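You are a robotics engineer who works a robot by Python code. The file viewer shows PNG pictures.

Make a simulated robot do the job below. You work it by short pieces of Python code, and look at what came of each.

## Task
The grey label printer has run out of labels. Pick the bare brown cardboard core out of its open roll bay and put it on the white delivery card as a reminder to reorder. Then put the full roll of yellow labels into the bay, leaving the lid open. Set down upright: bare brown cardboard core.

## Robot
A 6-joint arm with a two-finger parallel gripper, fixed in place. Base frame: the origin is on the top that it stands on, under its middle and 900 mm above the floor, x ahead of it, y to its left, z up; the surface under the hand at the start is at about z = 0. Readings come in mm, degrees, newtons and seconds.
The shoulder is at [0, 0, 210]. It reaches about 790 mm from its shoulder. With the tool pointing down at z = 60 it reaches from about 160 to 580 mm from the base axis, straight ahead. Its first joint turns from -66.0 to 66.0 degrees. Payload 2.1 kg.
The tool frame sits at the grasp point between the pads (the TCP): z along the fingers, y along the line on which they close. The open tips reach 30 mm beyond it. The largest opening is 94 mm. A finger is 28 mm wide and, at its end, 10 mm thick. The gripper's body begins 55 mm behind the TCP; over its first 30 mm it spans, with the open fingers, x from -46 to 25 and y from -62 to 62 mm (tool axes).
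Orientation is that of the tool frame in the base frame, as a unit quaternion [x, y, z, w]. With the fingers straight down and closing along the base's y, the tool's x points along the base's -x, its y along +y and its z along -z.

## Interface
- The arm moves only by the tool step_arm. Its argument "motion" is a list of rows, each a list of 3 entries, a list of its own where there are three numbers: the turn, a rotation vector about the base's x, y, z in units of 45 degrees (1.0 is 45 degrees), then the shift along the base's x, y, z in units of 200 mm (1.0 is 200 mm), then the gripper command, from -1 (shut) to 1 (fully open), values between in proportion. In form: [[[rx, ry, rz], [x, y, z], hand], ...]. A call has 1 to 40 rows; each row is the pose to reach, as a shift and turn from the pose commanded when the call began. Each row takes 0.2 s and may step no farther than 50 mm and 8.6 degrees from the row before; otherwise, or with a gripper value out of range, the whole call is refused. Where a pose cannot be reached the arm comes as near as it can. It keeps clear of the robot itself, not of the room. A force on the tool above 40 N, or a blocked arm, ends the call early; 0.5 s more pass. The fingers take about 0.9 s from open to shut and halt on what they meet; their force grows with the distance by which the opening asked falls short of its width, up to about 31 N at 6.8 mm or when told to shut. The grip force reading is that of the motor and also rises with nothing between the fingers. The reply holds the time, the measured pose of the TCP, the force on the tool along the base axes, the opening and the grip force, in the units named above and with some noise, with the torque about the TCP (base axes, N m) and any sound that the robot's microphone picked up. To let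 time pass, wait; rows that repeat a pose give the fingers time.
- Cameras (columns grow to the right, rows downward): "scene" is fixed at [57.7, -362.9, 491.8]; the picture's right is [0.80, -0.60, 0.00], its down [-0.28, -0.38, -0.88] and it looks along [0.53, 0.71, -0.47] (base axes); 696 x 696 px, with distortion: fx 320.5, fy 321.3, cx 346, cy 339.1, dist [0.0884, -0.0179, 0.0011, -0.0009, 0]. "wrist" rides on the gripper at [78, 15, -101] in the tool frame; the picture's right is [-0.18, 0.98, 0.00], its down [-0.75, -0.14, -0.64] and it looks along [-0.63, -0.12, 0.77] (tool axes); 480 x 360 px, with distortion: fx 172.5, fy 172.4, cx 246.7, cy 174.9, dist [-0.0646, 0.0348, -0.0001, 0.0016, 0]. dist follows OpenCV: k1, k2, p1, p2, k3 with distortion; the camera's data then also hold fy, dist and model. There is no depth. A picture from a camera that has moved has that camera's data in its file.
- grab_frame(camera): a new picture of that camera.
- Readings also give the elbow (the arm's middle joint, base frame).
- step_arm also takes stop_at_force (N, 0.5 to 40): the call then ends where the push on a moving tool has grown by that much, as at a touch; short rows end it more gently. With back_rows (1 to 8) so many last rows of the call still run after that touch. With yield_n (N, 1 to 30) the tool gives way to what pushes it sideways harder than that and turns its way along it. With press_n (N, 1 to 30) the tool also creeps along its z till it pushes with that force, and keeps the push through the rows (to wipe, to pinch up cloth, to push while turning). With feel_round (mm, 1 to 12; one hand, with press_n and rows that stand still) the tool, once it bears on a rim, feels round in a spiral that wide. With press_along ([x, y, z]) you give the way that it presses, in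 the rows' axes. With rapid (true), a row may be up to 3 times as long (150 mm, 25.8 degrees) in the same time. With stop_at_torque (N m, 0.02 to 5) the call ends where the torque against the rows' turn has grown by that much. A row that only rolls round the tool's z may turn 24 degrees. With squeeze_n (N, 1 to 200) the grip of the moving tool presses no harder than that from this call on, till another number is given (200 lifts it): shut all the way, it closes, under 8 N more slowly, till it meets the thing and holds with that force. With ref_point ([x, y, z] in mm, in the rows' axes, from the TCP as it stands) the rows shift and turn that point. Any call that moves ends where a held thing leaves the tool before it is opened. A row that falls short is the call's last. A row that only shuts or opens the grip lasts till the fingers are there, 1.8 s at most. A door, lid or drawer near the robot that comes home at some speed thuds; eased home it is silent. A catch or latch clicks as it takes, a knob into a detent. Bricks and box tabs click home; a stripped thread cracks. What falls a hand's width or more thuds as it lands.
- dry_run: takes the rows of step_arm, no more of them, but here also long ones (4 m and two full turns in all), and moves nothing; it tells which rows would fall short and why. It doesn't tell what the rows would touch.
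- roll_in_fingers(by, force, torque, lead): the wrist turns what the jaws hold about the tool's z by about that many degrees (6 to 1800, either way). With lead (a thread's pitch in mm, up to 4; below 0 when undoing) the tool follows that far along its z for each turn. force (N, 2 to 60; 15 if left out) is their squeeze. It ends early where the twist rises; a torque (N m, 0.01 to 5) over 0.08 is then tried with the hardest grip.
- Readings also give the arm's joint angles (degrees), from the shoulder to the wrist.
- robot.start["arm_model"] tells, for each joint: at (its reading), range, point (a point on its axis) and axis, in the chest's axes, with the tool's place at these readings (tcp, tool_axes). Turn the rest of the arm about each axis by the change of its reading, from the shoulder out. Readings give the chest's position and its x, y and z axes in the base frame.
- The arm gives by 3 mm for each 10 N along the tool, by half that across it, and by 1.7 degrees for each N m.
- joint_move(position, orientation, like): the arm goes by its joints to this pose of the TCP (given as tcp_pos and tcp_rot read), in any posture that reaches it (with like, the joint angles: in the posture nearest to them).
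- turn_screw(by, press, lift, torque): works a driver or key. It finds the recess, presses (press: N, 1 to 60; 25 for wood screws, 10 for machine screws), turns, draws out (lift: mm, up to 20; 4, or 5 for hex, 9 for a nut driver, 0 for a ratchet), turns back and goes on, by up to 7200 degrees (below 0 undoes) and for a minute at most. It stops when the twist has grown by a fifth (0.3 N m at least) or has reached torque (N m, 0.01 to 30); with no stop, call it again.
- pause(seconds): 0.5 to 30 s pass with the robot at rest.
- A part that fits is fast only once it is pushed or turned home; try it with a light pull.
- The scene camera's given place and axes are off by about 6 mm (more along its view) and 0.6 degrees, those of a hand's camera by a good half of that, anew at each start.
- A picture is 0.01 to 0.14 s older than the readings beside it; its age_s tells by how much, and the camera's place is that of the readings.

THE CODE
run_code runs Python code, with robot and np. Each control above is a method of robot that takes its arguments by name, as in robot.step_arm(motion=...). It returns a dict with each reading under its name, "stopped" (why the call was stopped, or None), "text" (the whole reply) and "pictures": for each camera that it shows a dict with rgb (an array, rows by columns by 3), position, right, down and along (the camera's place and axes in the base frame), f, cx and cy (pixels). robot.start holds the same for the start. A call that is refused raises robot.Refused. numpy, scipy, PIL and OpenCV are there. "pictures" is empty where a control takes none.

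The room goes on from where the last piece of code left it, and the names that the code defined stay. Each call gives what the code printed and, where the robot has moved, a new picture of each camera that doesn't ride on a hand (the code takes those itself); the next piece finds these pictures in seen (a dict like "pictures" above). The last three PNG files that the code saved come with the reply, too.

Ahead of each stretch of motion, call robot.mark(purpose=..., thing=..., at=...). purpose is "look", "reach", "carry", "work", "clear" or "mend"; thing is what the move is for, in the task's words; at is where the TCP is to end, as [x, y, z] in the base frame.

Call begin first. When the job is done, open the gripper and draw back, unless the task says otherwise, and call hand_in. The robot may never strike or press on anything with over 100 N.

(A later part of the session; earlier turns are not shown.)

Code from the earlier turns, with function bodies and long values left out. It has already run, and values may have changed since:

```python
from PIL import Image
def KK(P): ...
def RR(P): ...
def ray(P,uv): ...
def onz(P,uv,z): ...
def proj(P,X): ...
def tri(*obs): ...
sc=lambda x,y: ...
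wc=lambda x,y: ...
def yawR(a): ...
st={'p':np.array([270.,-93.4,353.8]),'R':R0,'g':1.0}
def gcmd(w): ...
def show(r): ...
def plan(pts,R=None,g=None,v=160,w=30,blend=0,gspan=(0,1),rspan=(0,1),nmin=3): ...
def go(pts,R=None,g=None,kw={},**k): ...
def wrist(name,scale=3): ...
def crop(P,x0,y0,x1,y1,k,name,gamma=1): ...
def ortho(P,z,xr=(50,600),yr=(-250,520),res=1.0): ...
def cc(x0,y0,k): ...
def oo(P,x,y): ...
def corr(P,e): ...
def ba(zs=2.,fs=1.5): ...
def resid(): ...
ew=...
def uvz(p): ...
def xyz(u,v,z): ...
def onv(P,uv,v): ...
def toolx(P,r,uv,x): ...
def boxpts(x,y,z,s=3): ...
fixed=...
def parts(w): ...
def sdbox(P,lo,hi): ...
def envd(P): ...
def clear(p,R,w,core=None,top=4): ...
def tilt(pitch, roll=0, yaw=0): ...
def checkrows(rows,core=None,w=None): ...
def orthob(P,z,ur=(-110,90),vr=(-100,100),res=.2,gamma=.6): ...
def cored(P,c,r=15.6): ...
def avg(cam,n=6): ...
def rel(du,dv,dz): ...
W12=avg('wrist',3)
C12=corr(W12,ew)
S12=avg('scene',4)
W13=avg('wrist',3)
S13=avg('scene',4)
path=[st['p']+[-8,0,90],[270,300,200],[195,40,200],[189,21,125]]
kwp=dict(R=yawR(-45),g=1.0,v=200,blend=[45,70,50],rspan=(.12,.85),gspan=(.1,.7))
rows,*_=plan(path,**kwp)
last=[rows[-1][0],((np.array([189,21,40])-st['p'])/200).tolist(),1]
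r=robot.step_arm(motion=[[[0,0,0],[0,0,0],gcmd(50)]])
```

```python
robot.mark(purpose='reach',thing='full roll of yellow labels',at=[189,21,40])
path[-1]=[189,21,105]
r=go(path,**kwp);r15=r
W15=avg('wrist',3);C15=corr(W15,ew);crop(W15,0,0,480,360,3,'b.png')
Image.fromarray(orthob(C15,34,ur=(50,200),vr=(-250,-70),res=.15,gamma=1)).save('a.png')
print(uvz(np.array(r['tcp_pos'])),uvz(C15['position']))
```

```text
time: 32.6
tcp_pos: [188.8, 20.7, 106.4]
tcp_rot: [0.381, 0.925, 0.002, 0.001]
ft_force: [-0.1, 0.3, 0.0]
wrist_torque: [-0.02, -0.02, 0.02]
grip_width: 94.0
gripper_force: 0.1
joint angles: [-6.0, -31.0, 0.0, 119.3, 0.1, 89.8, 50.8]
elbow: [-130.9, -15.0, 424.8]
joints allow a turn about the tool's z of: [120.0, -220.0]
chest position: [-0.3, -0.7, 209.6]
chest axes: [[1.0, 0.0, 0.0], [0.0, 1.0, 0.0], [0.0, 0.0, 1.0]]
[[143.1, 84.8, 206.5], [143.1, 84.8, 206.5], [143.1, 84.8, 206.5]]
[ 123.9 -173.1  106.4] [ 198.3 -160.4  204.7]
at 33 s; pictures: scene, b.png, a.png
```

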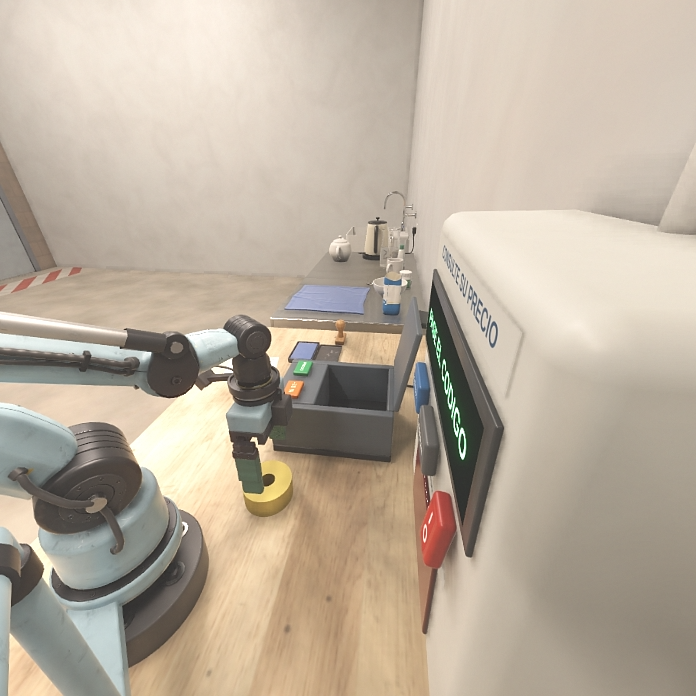

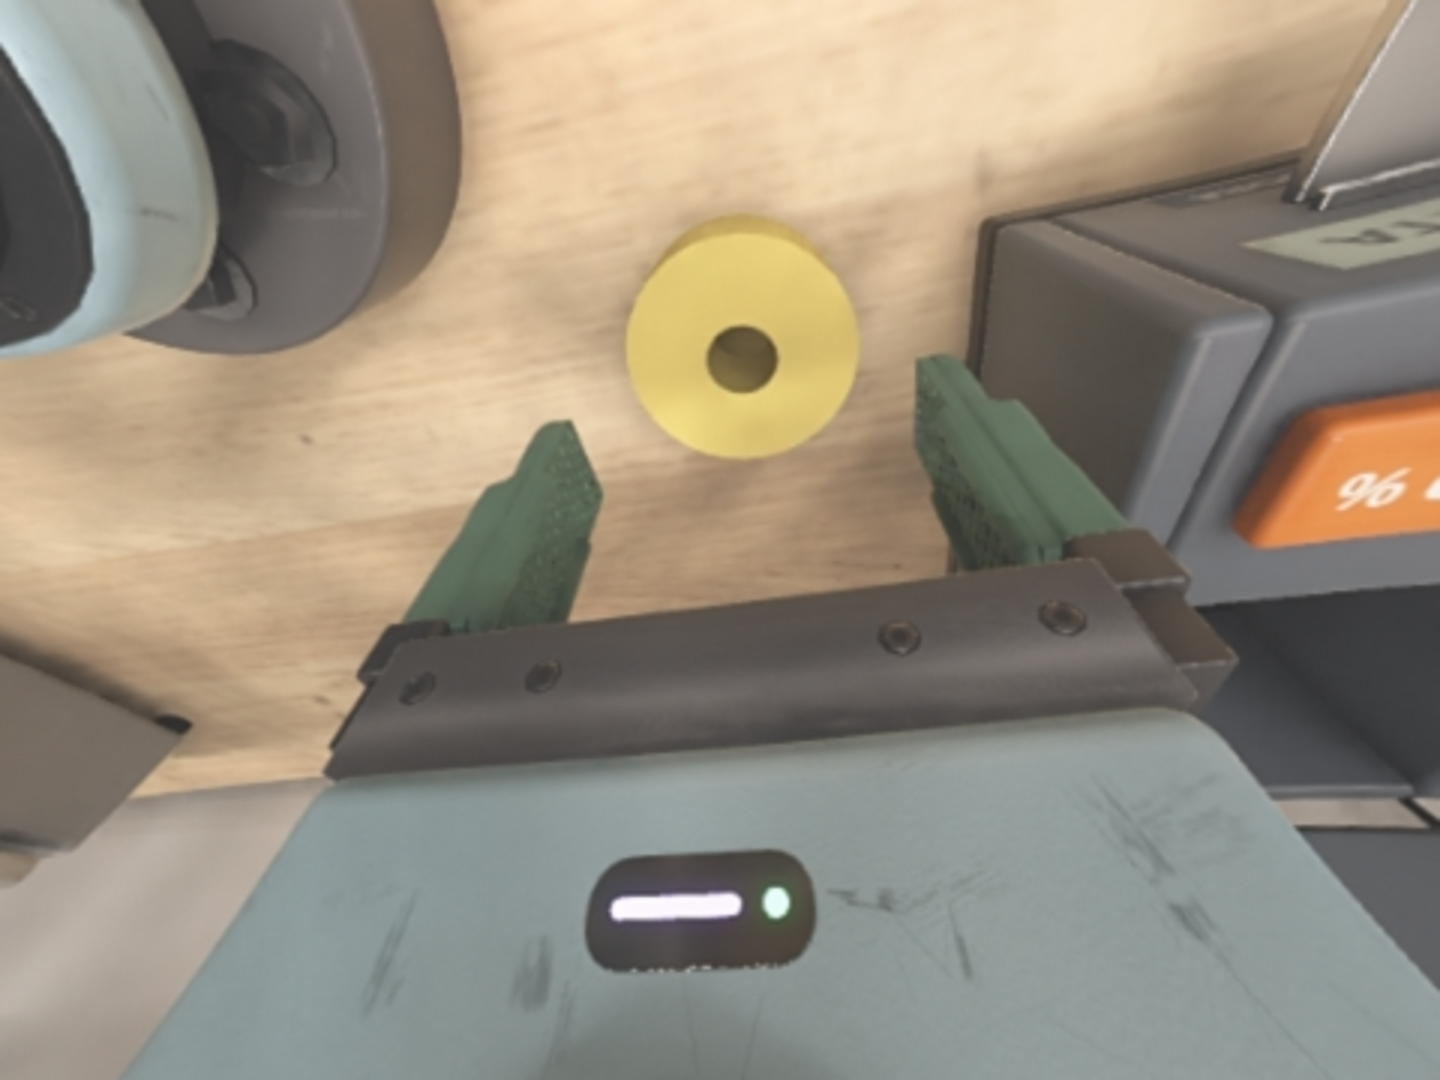

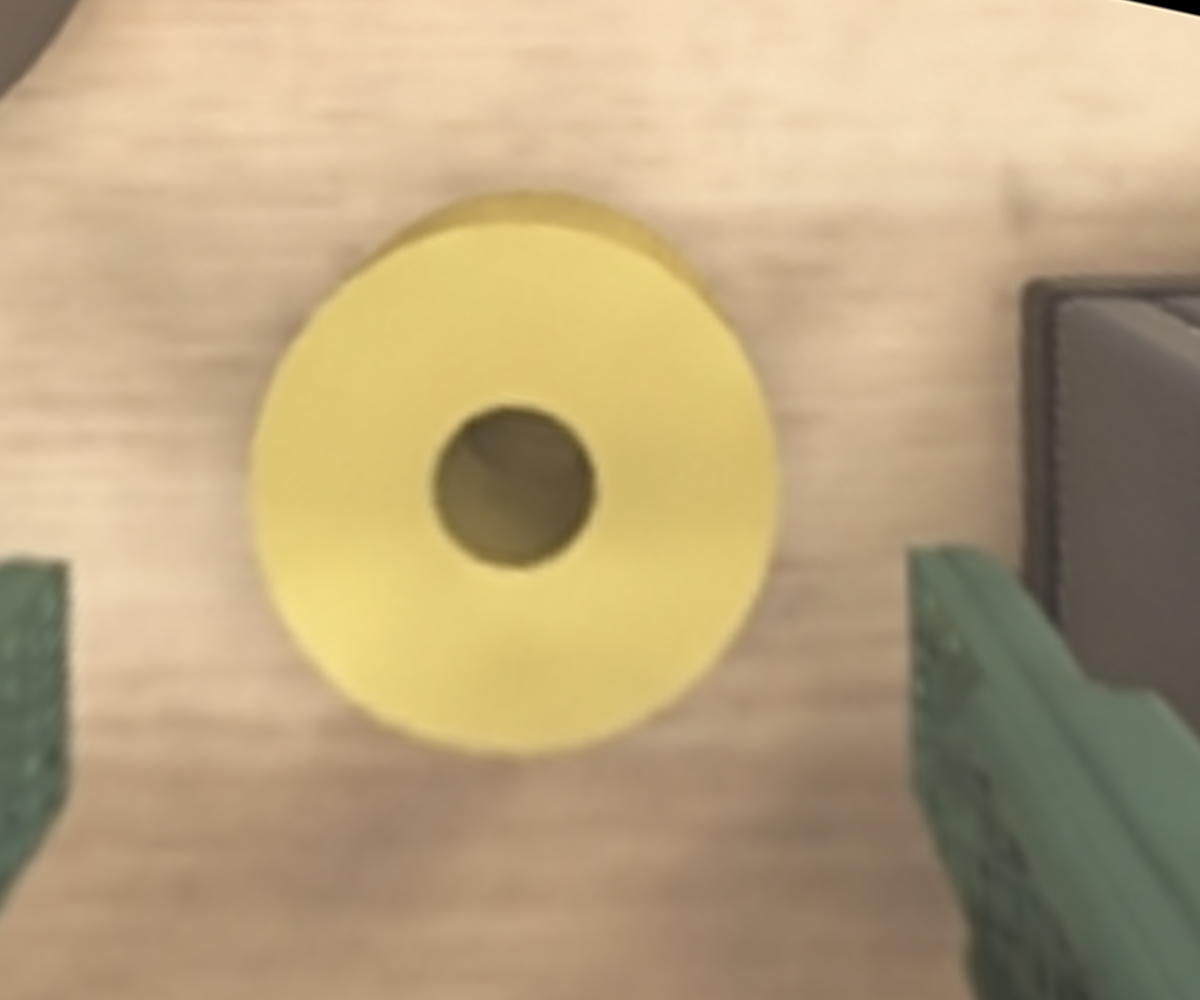

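```python
tgt=xyz(126,-172.6,39)
robot.mark(purpose='reach',thing='full roll of yellow labels',at=tgt.tolist())
r=go([tgt],v=70);r16=r
W16=avg('wrist',2);C16=corr(W16,ew);crop(W16,0,0,480,360,3,'b.png')
Image.fromarray(orthob(C16,34,ur=(50,200),vr=(-250,-70),res=.15,gamma=1)).save('a.png')
print(uvz(np.array(r['tcp_pos'])))
```

```text
time: 34.4
tcp_pos: [188.7, 21.6, 39.4]
tcp_rot: [0.381, 0.925, 0.001, 0.002]
ft_force: [1.0, -0.5, 0.0]
wrist_torque: [-0.01, -0.03, -0.02]
grip_width: 94.0
gripper_force: 0.0
joint angles: [-6.6, -5.3, 0.0, 153.6, 0.1, 89.8, 51.4]
elbow: [-24.2, -3.9, 457.6]
joints allow a turn about the tool's z of: [120.0, -220.0]
chest position: [-0.3, -0.7, 209.6]
chest axes: [[1.0, 0.0, 0.0], [0.0, 1.0, 0.0], [0.0, 0.0, 1.0]]
[[142.5, 86.3, 140.7], [142.5, 86.3, 140.7]]
[ 124.6 -172.5   39.4]
at 34 s; pictures: scene, b.png, a.png
```

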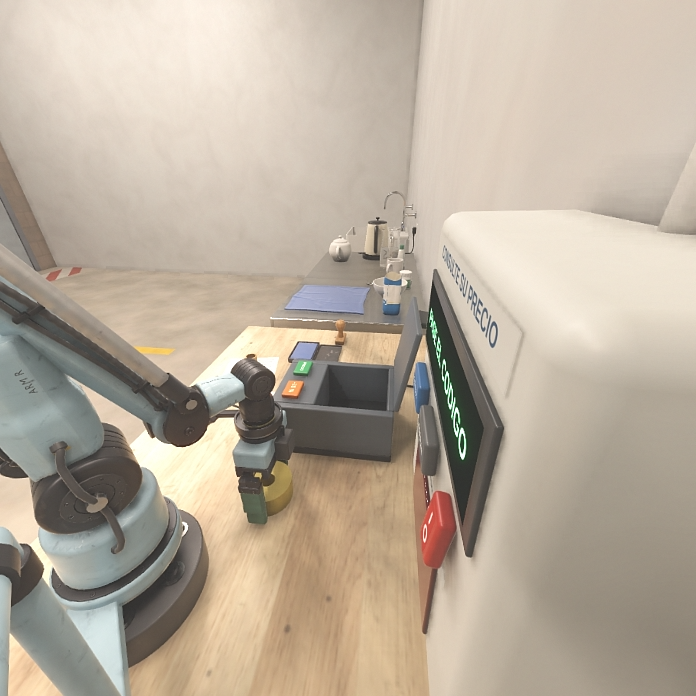

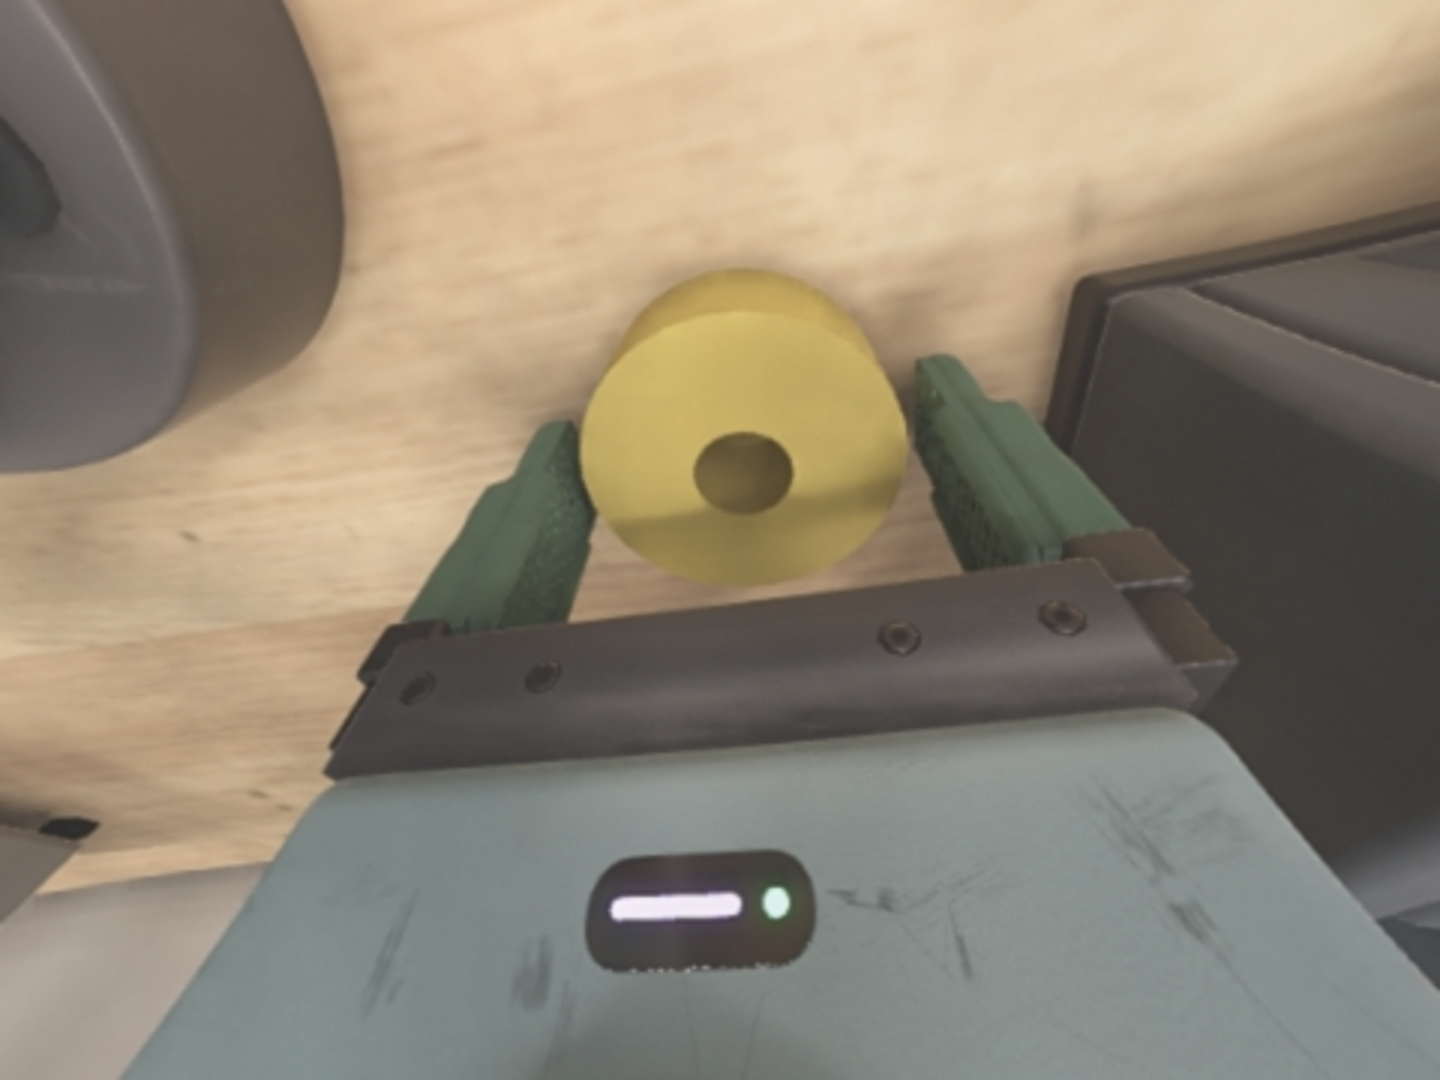

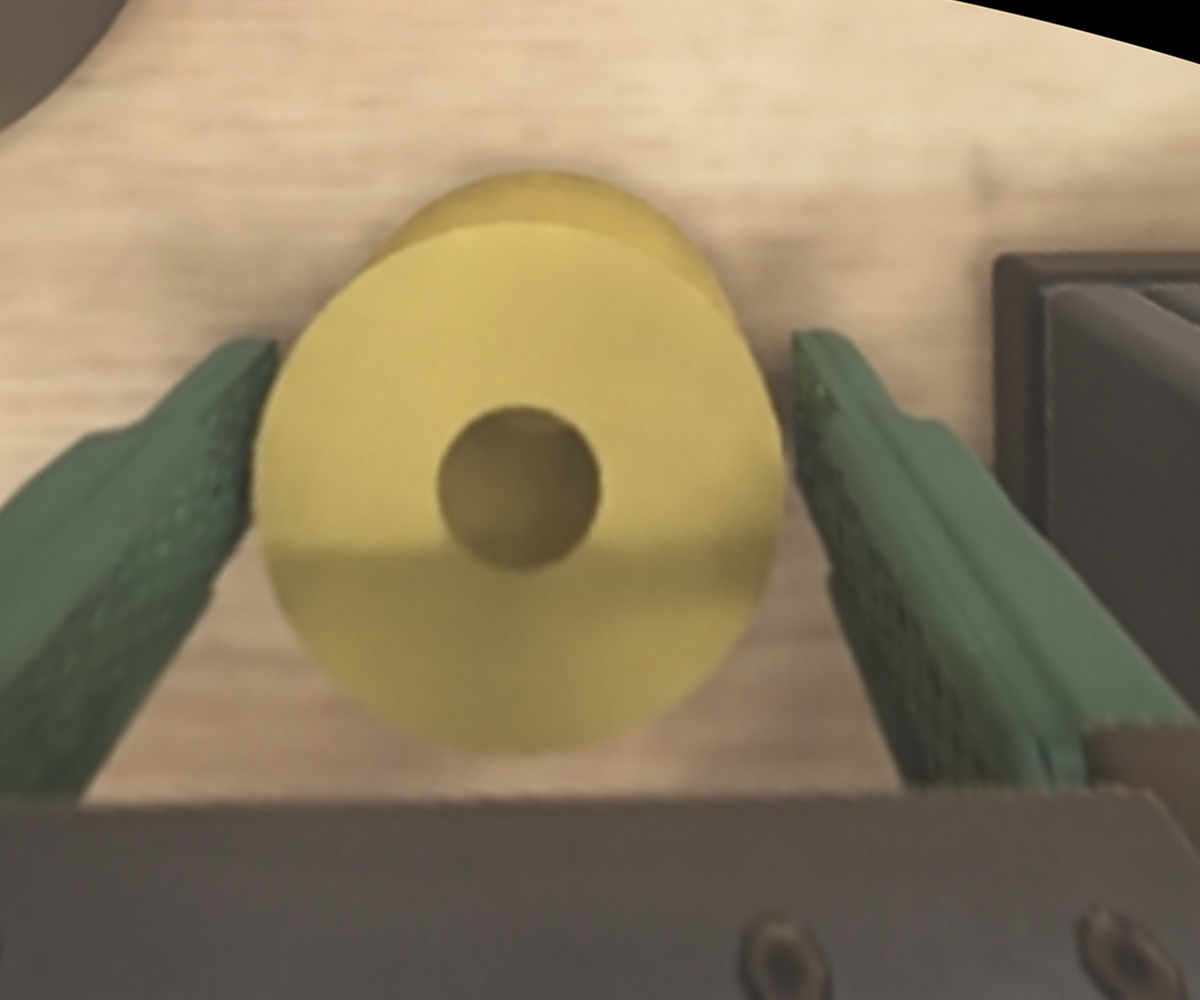

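```python
r=robot.step_arm(motion=[[[0,0,0],[0,0,0],-1]],squeeze_n=20); st['g']=-1; print(r['text'])
path=[xyz(120,-168,200),xyz(0,-.5,200),xyz(0,-.5,168)]
kwp=dict(v=170,blend=[65,30])
rows,*_=plan(path,**kwp)
fixed['roll']=np.array([[41*np.cos(a)+2,41*np.sin(a),z] for a in np.linspace(0,6.28,60) for z in (5,20,39.5)])
ms=[clear(st['p']+np.array(sh)*200,st['R'],80)[0] for rv,sh,g in rows][3:];print(min(ms))
d=robot.dry_run(motion=rows)['text'];print(d)
if 72<r['grip_width']<84 and min(ms)[0]>12 and 'every row' in d:
    robot.mark(purpose='carry',thing='full roll of yellow labels',at=xyz(0,-.5,60).tolist())
    r=go(path,**kwp);r17=r
    W17=avg('wrist',2);C17=corr(W17,ew);crop(W17,0,0,480,360,3,'b.png')
    Image.fromarray(orthob(C17,113.5,gamma=.8)).save('a.png')
    print(uvz(np.array(r['tcp_pos'])))
```

```text
time: 35.8
tcp_pos: [188.5, 21.5, 39.4]
tcp_rot: [0.381, 0.925, 0.001, 0.002]
ft_force: [0.1, -0.3, 0.7]
mean force: [-0.03, -0.01, 0.34]
wrist_torque: [0.0, -0.04, 0.0]
grip_width: 78.9
gripper_force: 17.8
joint angles: [-6.6, -5.3, 0.0, 153.6, 0.1, 89.8, 51.4]
elbow: [-24.2, -3.9, 457.6]
joints allow a turn about the tool's z of: [120.0, -220.0]
chest position: [-0.3, -0.7, 209.6]
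chest axes: [[1.0, 0.0, 0.0], [0.0, 1.0, 0.0], [0.0, 0.0, 1.0]]
(27.6, 'roll', 'front')
every row is in reach
time: 39.5
tcp_pos: [398.6, 54.9, 167.5]
tcp_rot: [0.381, 0.925, 0.001, 0.002]
ft_force: [0.6, -0.5, -1.3]
wrist_torque: [0.03, -0.01, -0.01]
grip_width: 78.9
gripper_force: 17.8
joint angles: [-7.8, 15.4, 0.0, 110.5, 0.1, 89.8, 52.6]
elbow: [66.4, 8.8, 450.0]
joints allow a turn about the tool's z of: [120.0, -220.0]
chest position: [-0.3, -0.7, 209.6]
chest axes: [[1.0, 0.0, 0.0], [0.0, 1.0, 0.0], [0.0, 0.0, 1.0]]
[[353.1, 118.5, 268.2], [353.1, 118.5, 268.2]]
[ -0.3  -0.6 167.5]
at 40 s; pictures: scene, b.png, a.png
```

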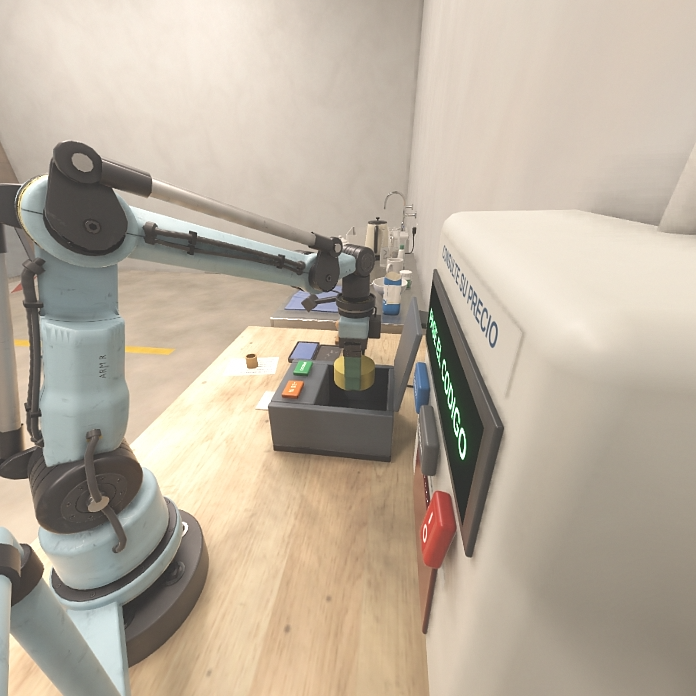

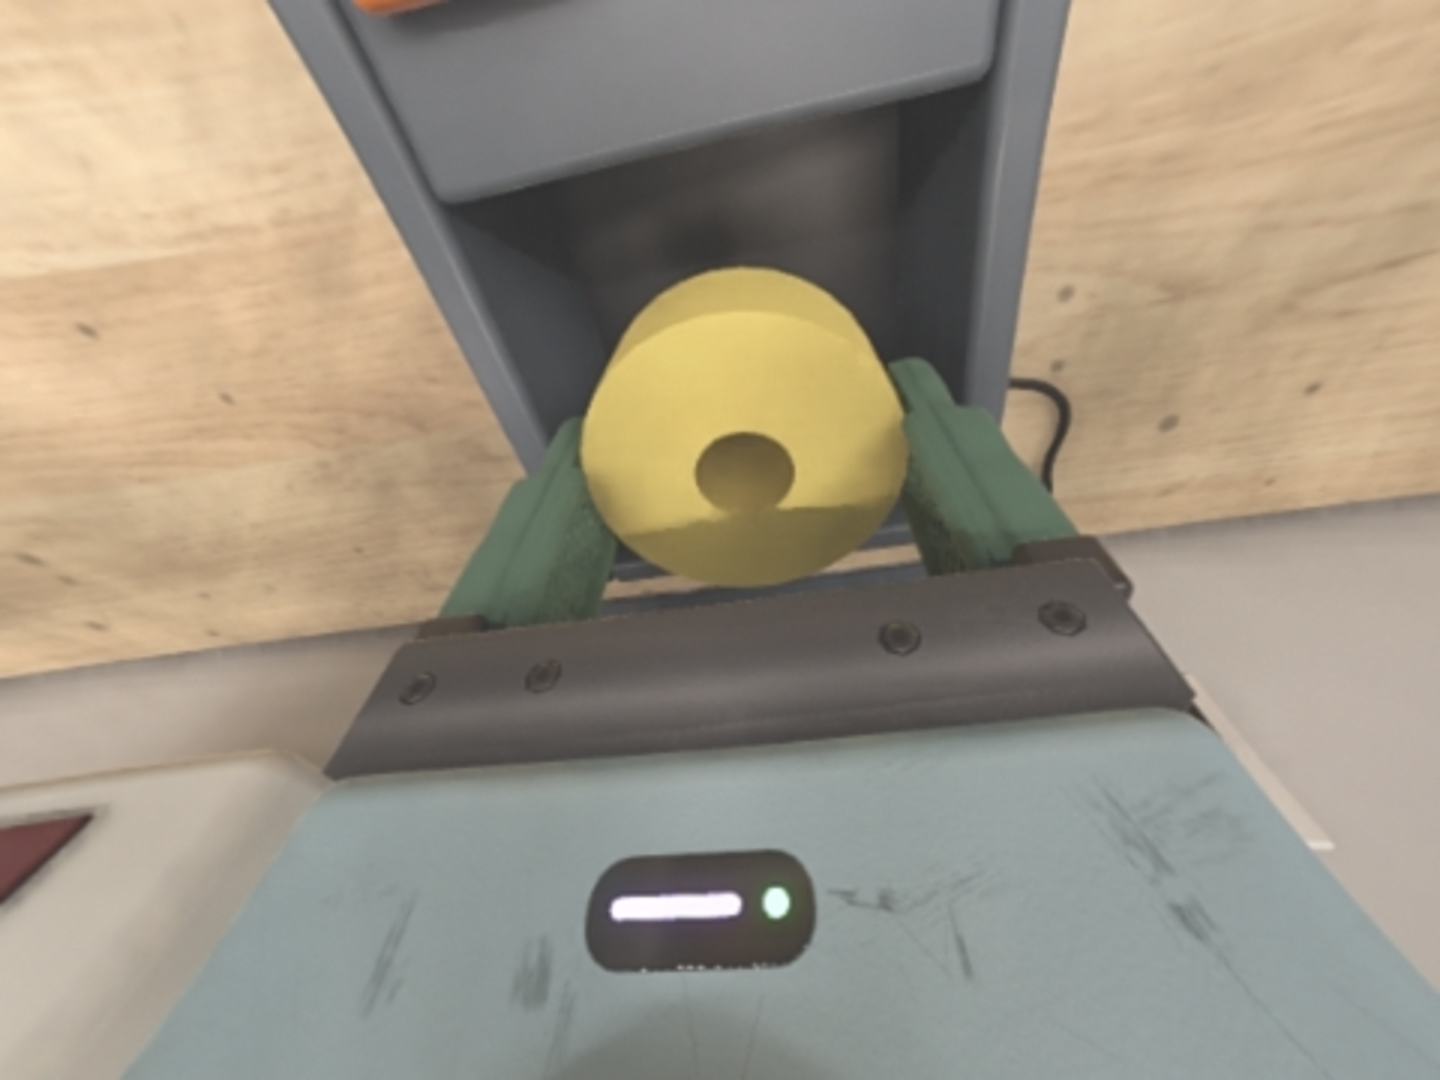

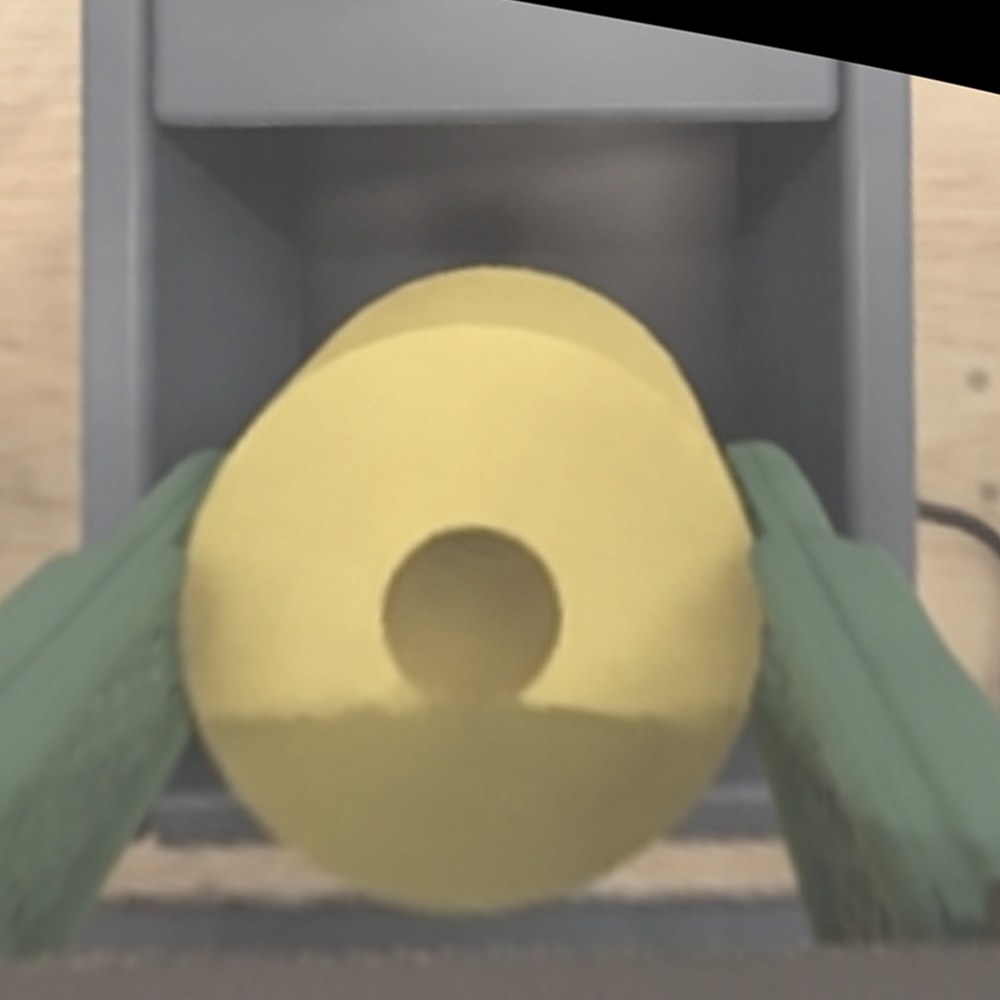

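```python
robot.mark(purpose='carry',thing='full roll of yellow labels',at=xyz(-1,-.5,60).tolist())
r=go([xyz(-1,-.5,67)],v=90)
if not r['stopped']:
    r=robot.step_arm(motion=[[[0,0,0],[0,0,-1.5*k/200],-1] for k in range(1,10)],stop_at_force=3.5);print(r['text'])
    st['p']=np.array(r['tcp_pos']) if r['stopped'] else st['p']+[0,0,-13.5]
W18=avg('wrist',2);C18=corr(W18,ew);crop(W18,0,0,480,360,3,'b.png',.7)
print(uvz(np.array(r['tcp_pos'])))
```

```text
time: 41.8
tcp_pos: [398.5, 54.3, 66.7]
tcp_rot: [0.381, 0.925, 0.001, 0.002]
ft_force: [-0.7, 0.1, -1.6]
wrist_torque: [0.0, -0.03, -0.01]
grip_width: 78.9
gripper_force: 18.5
joint angles: [-7.7, 27.8, 0.0, 132.2, 0.1, 89.8, 52.5]
elbow: [116.5, 18.8, 429.3]
joints allow a turn about the tool's z of: [120.0, -220.0]
chest position: [-0.3, -0.7, 209.6]
chest axes: [[1.0, 0.0, 0.0], [0.0, 1.0, 0.0], [0.0, 0.0, 1.0]]
time: 43.8
tcp_pos: [397.0, 54.8, 59.6]
tcp_rot: [0.381, 0.925, 0.001, 0.002]
ft_force: [0.0, -0.7, 0.9]
wrist_torque: [-0.01, -0.03, 0.02]
grip_width: 78.9
gripper_force: 18.1
joint angles: [-7.7, 29.1, 0.0, 133.9, 0.1, 89.8, 52.5]
elbow: [120.8, 17.2, 426.8]
joints allow a turn about the tool's z of: [120.0, -220.0]
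chest position: [-0.3, -0.7, 209.6]
chest axes: [[1.0, 0.0, 0.0], [0.0, 1.0, 0.0], [0.0, 0.0, 1.0]]
stopped in row 7: the force on the tool changed by as much as was asked; the commanded pose now lies on the row's line, as far along as the tool got
[[352.2, 117.4, 160.1], [352.2, 117.4, 160.1]]
[ 0.8 -1.8 59.6]
at 44 s; pictures: scene, b.png
```

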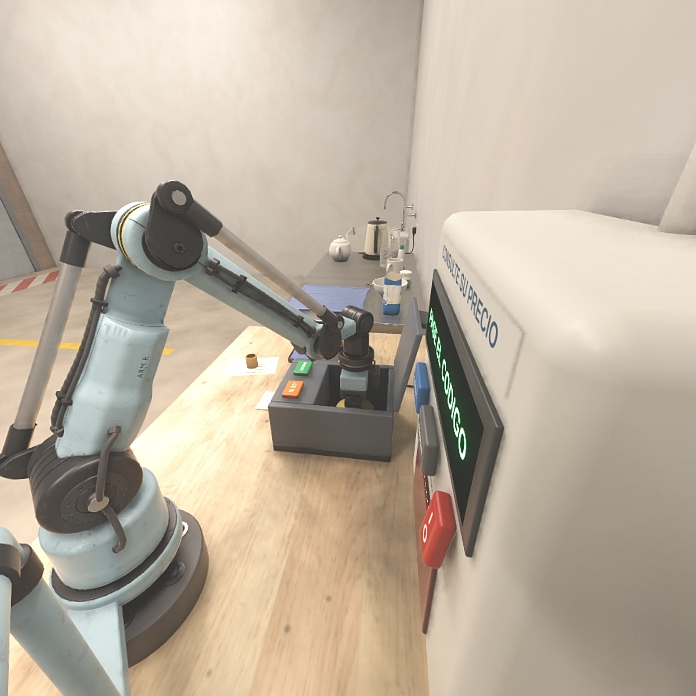

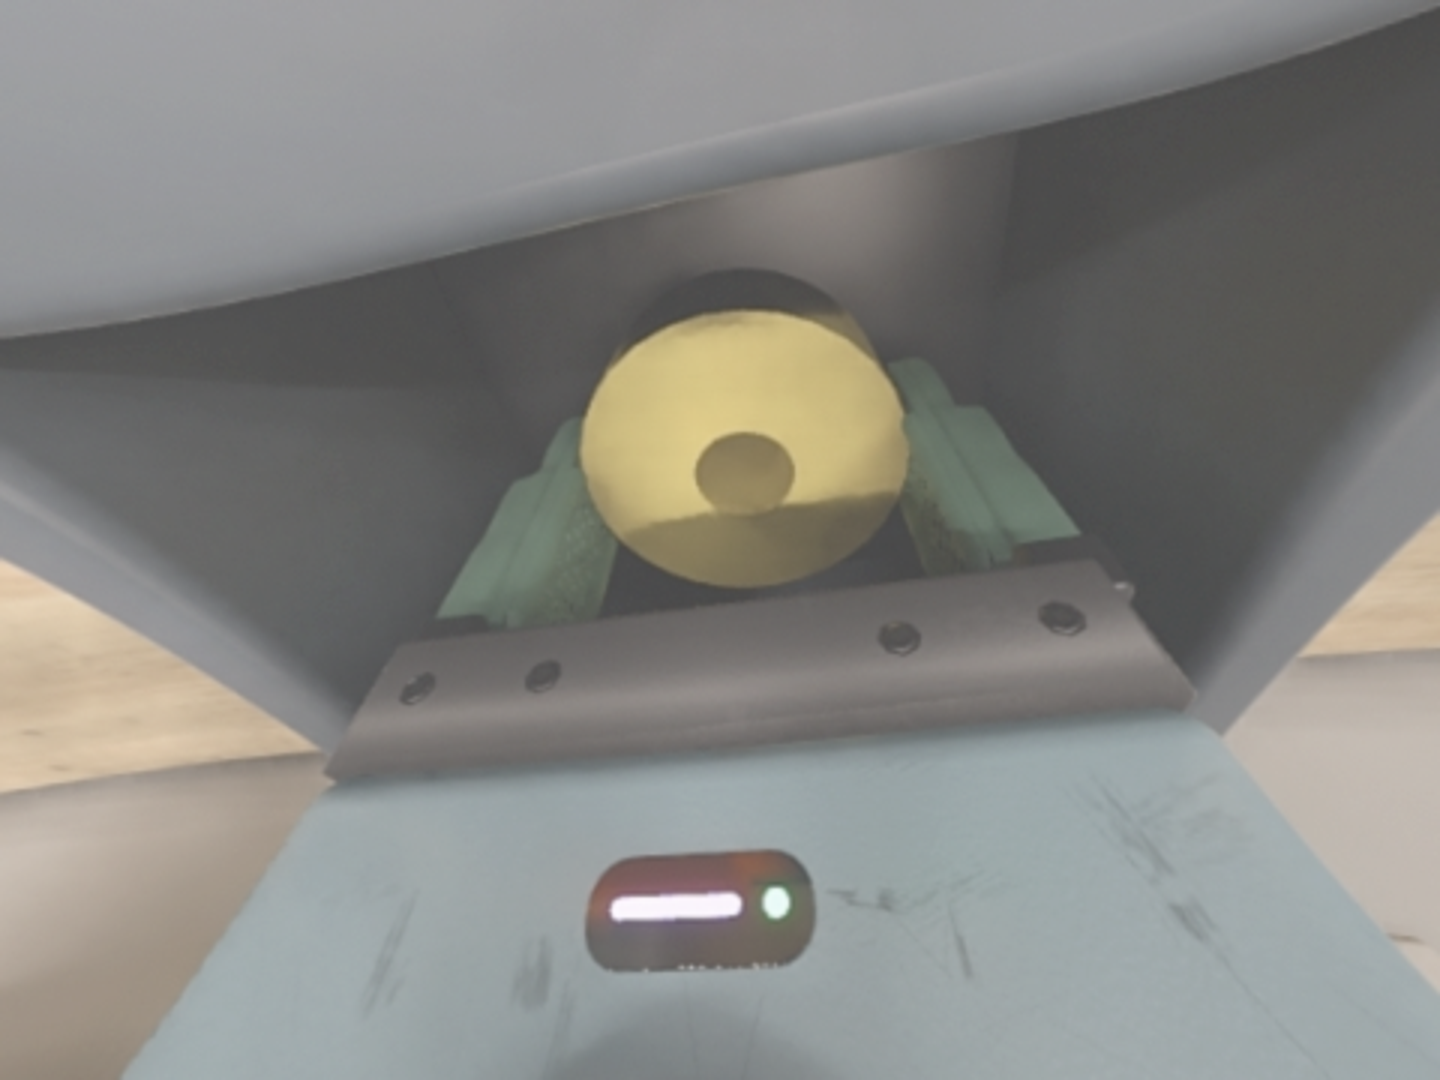

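```python
tgt=xyz(22,-1,260)
robot.mark(purpose='clear',thing='full roll of yellow labels',at=tgt.tolist())
r=robot.step_arm(motion=[[[0,0,0],[0,0,0],gcmd(89)]]);st['g']=gcmd(89);print(r['text'])
if r['grip_width']>86:
    r=go([st['p']+[0,0,115],tgt],g=1.0,gspan=(.6,.8),v=140,blend=25)
W19=avg('wrist',2);crop(W19,0,0,480,360,3,'b.png',.8)
S19=avg('scene',3);crop(S19,200,280,460,540,5,'c.png')
```

```text
time: 44.8
tcp_pos: [397.1, 54.8, 59.6]
tcp_rot: [0.381, 0.925, 0.001, 0.002]
ft_force: [0.2, 0.4, -0.3]
mean force: [-0.22, -0.5, -0.34]
wrist_torque: [0.02, -0.01, -0.01]
grip_width: 89.2
gripper_force: 0.1
joint angles: [-7.7, 29.1, 0.0, 133.9, 0.1, 89.8, 52.5]
elbow: [120.8, 17.2, 426.8]
joints allow a turn about the tool's z of: [120.0, -220.0]
chest position: [-0.3, -0.7, 209.6]
chest axes: [[1.0, 0.0, 0.0], [0.0, 1.0, 0.0], [0.0, 0.0, 1.0]]
time: 47.2
tcp_pos: [383.8, 69.7, 260.2]
tcp_rot: [0.381, 0.925, 0.001, 0.002]
ft_force: [-0.5, -0.6, 0.2]
wrist_torque: [0.0, 0.0, 0.0]
grip_width: 94.0
gripper_force: 0.1
joint angles: [-10.2, 9.1, 0.0, 90.3, 0.1, 89.8, 54.9]
elbow: [40.7, 6.4, 457.4]
joints allow a turn about the tool's z of: [110.0, -220.0]
chest position: [-0.3, -0.7, 209.6]
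chest axes: [[1.0, 0.0, 0.0], [0.0, 1.0, 0.0], [0.0, 0.0, 1.0]]
[[337.7, 133.7, 360.5], [337.7, 133.7, 360.5]]
at 47 s; pictures: scene, b.png, c.png
```

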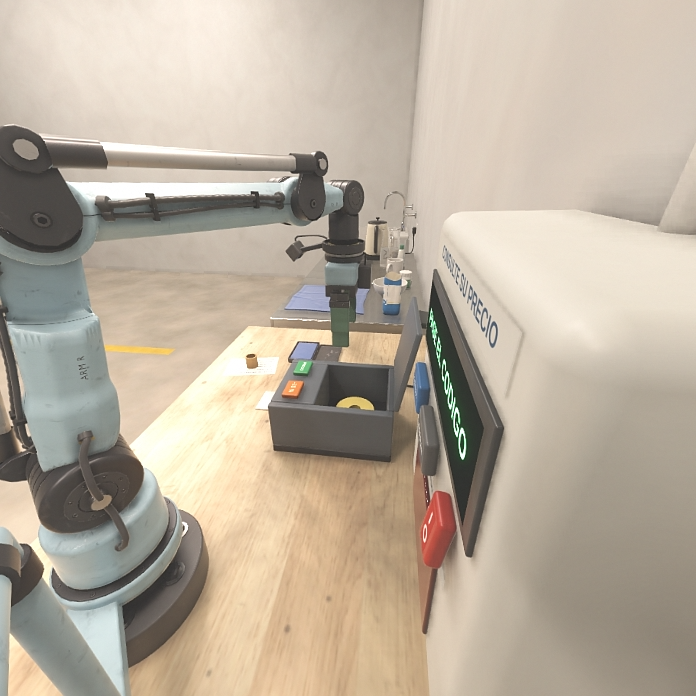

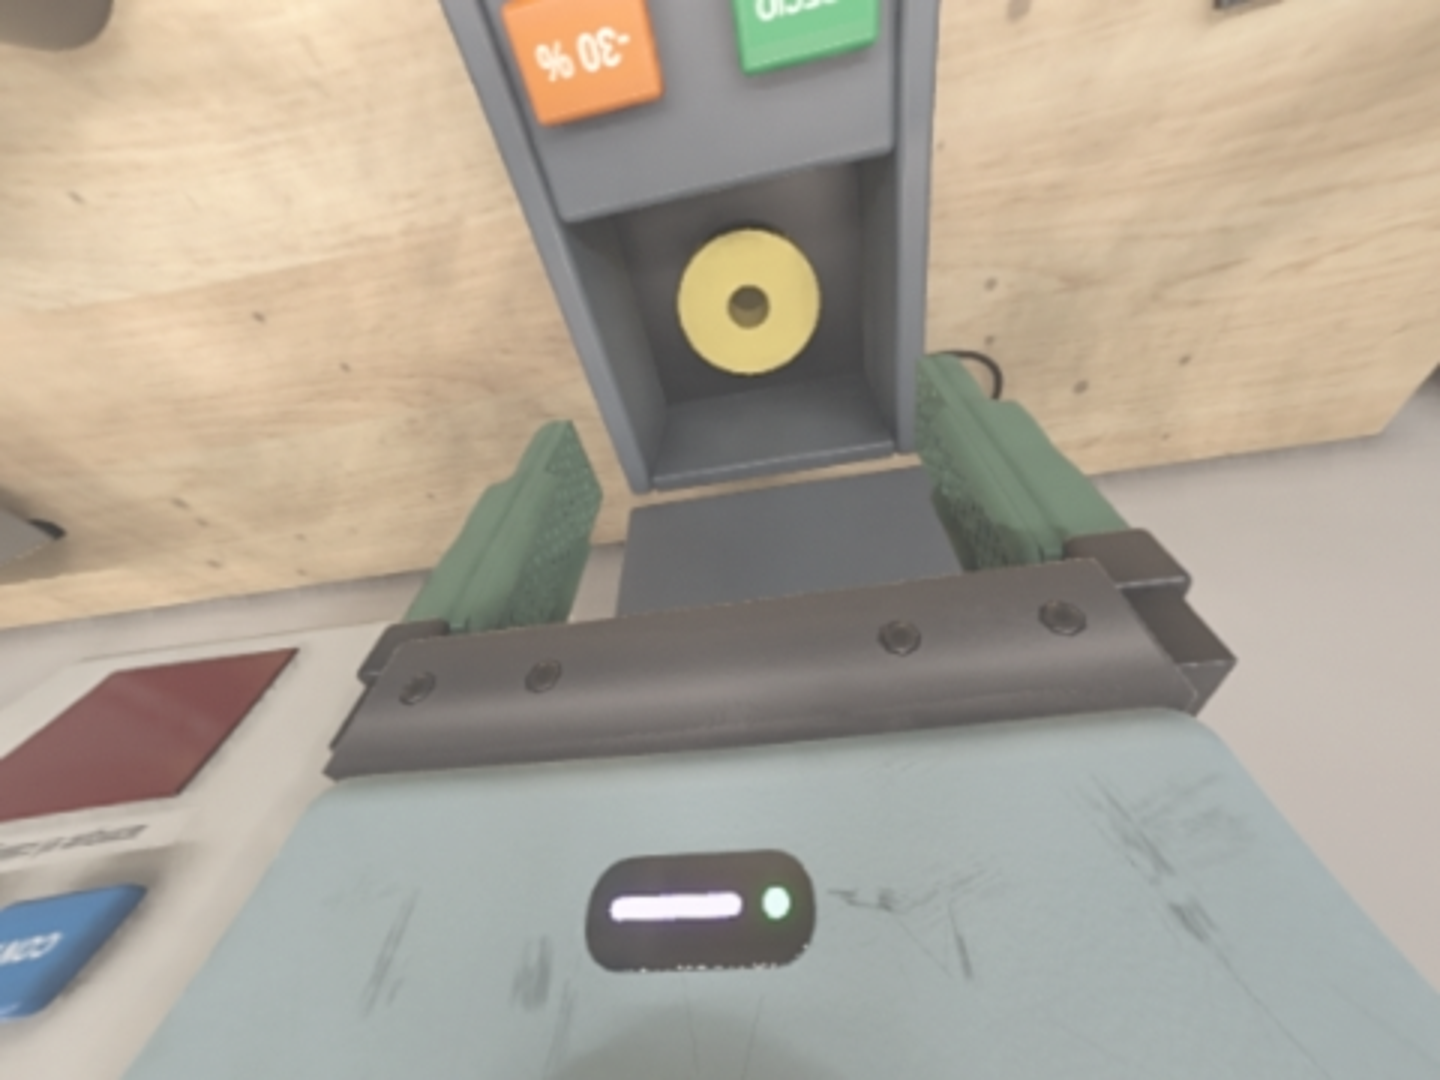

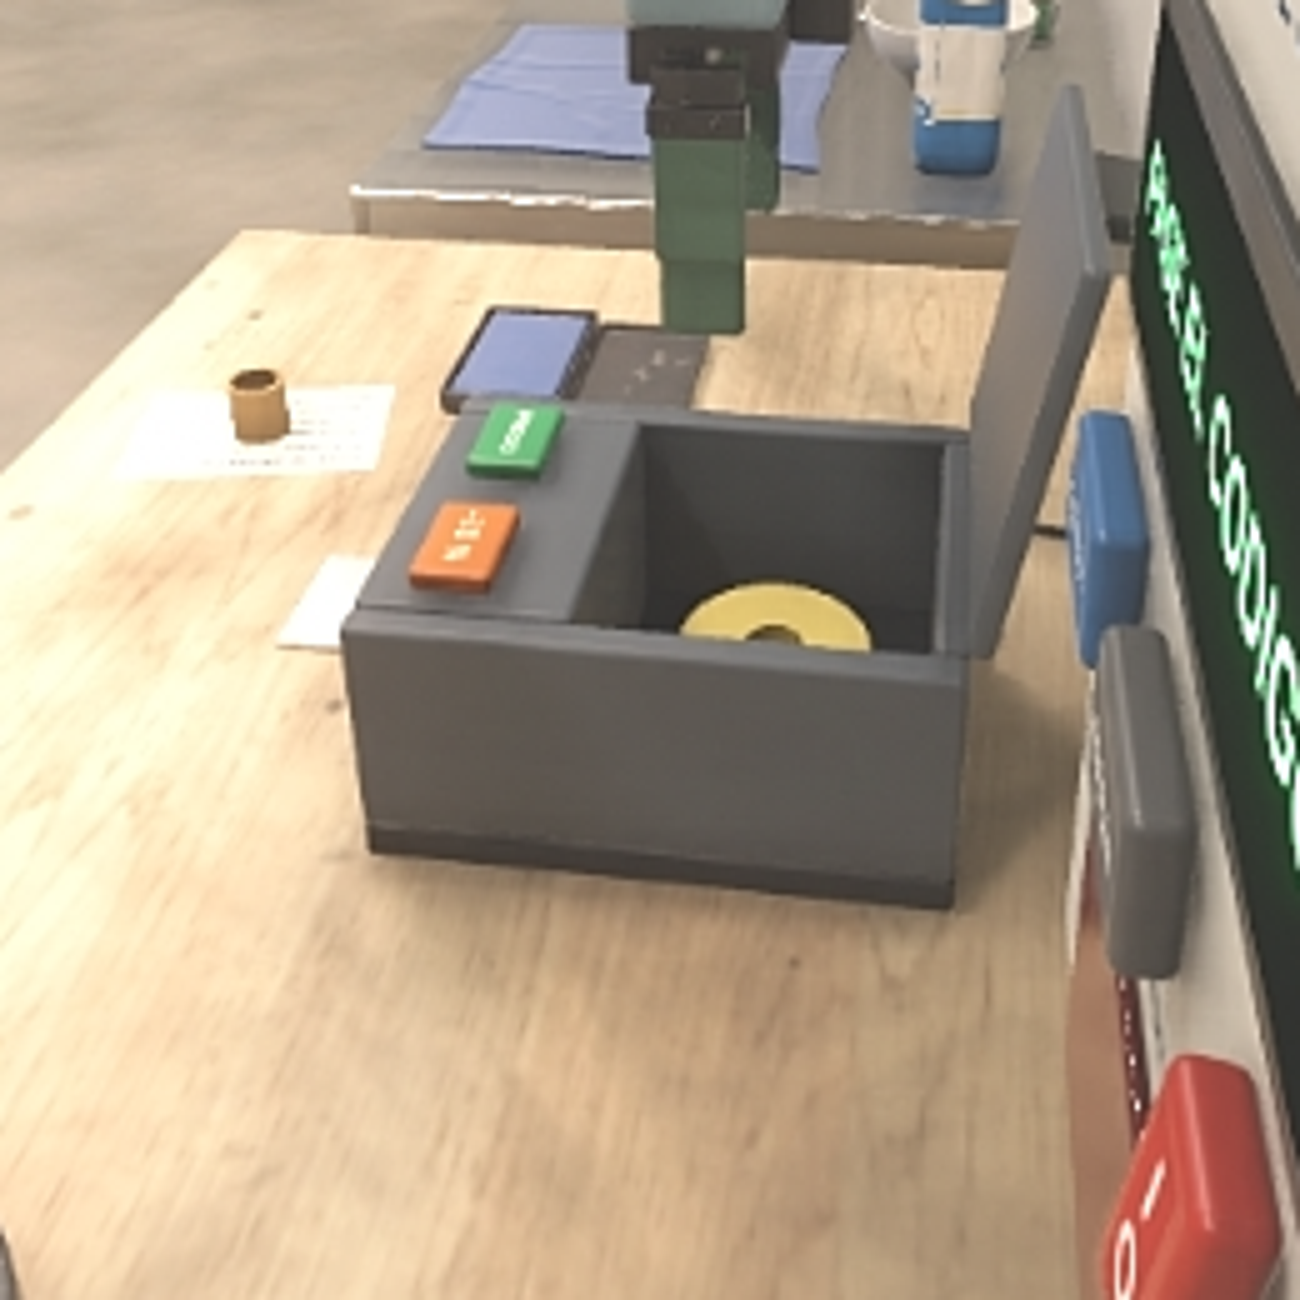

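Request:
hand_in()

```text
Handed in.
```

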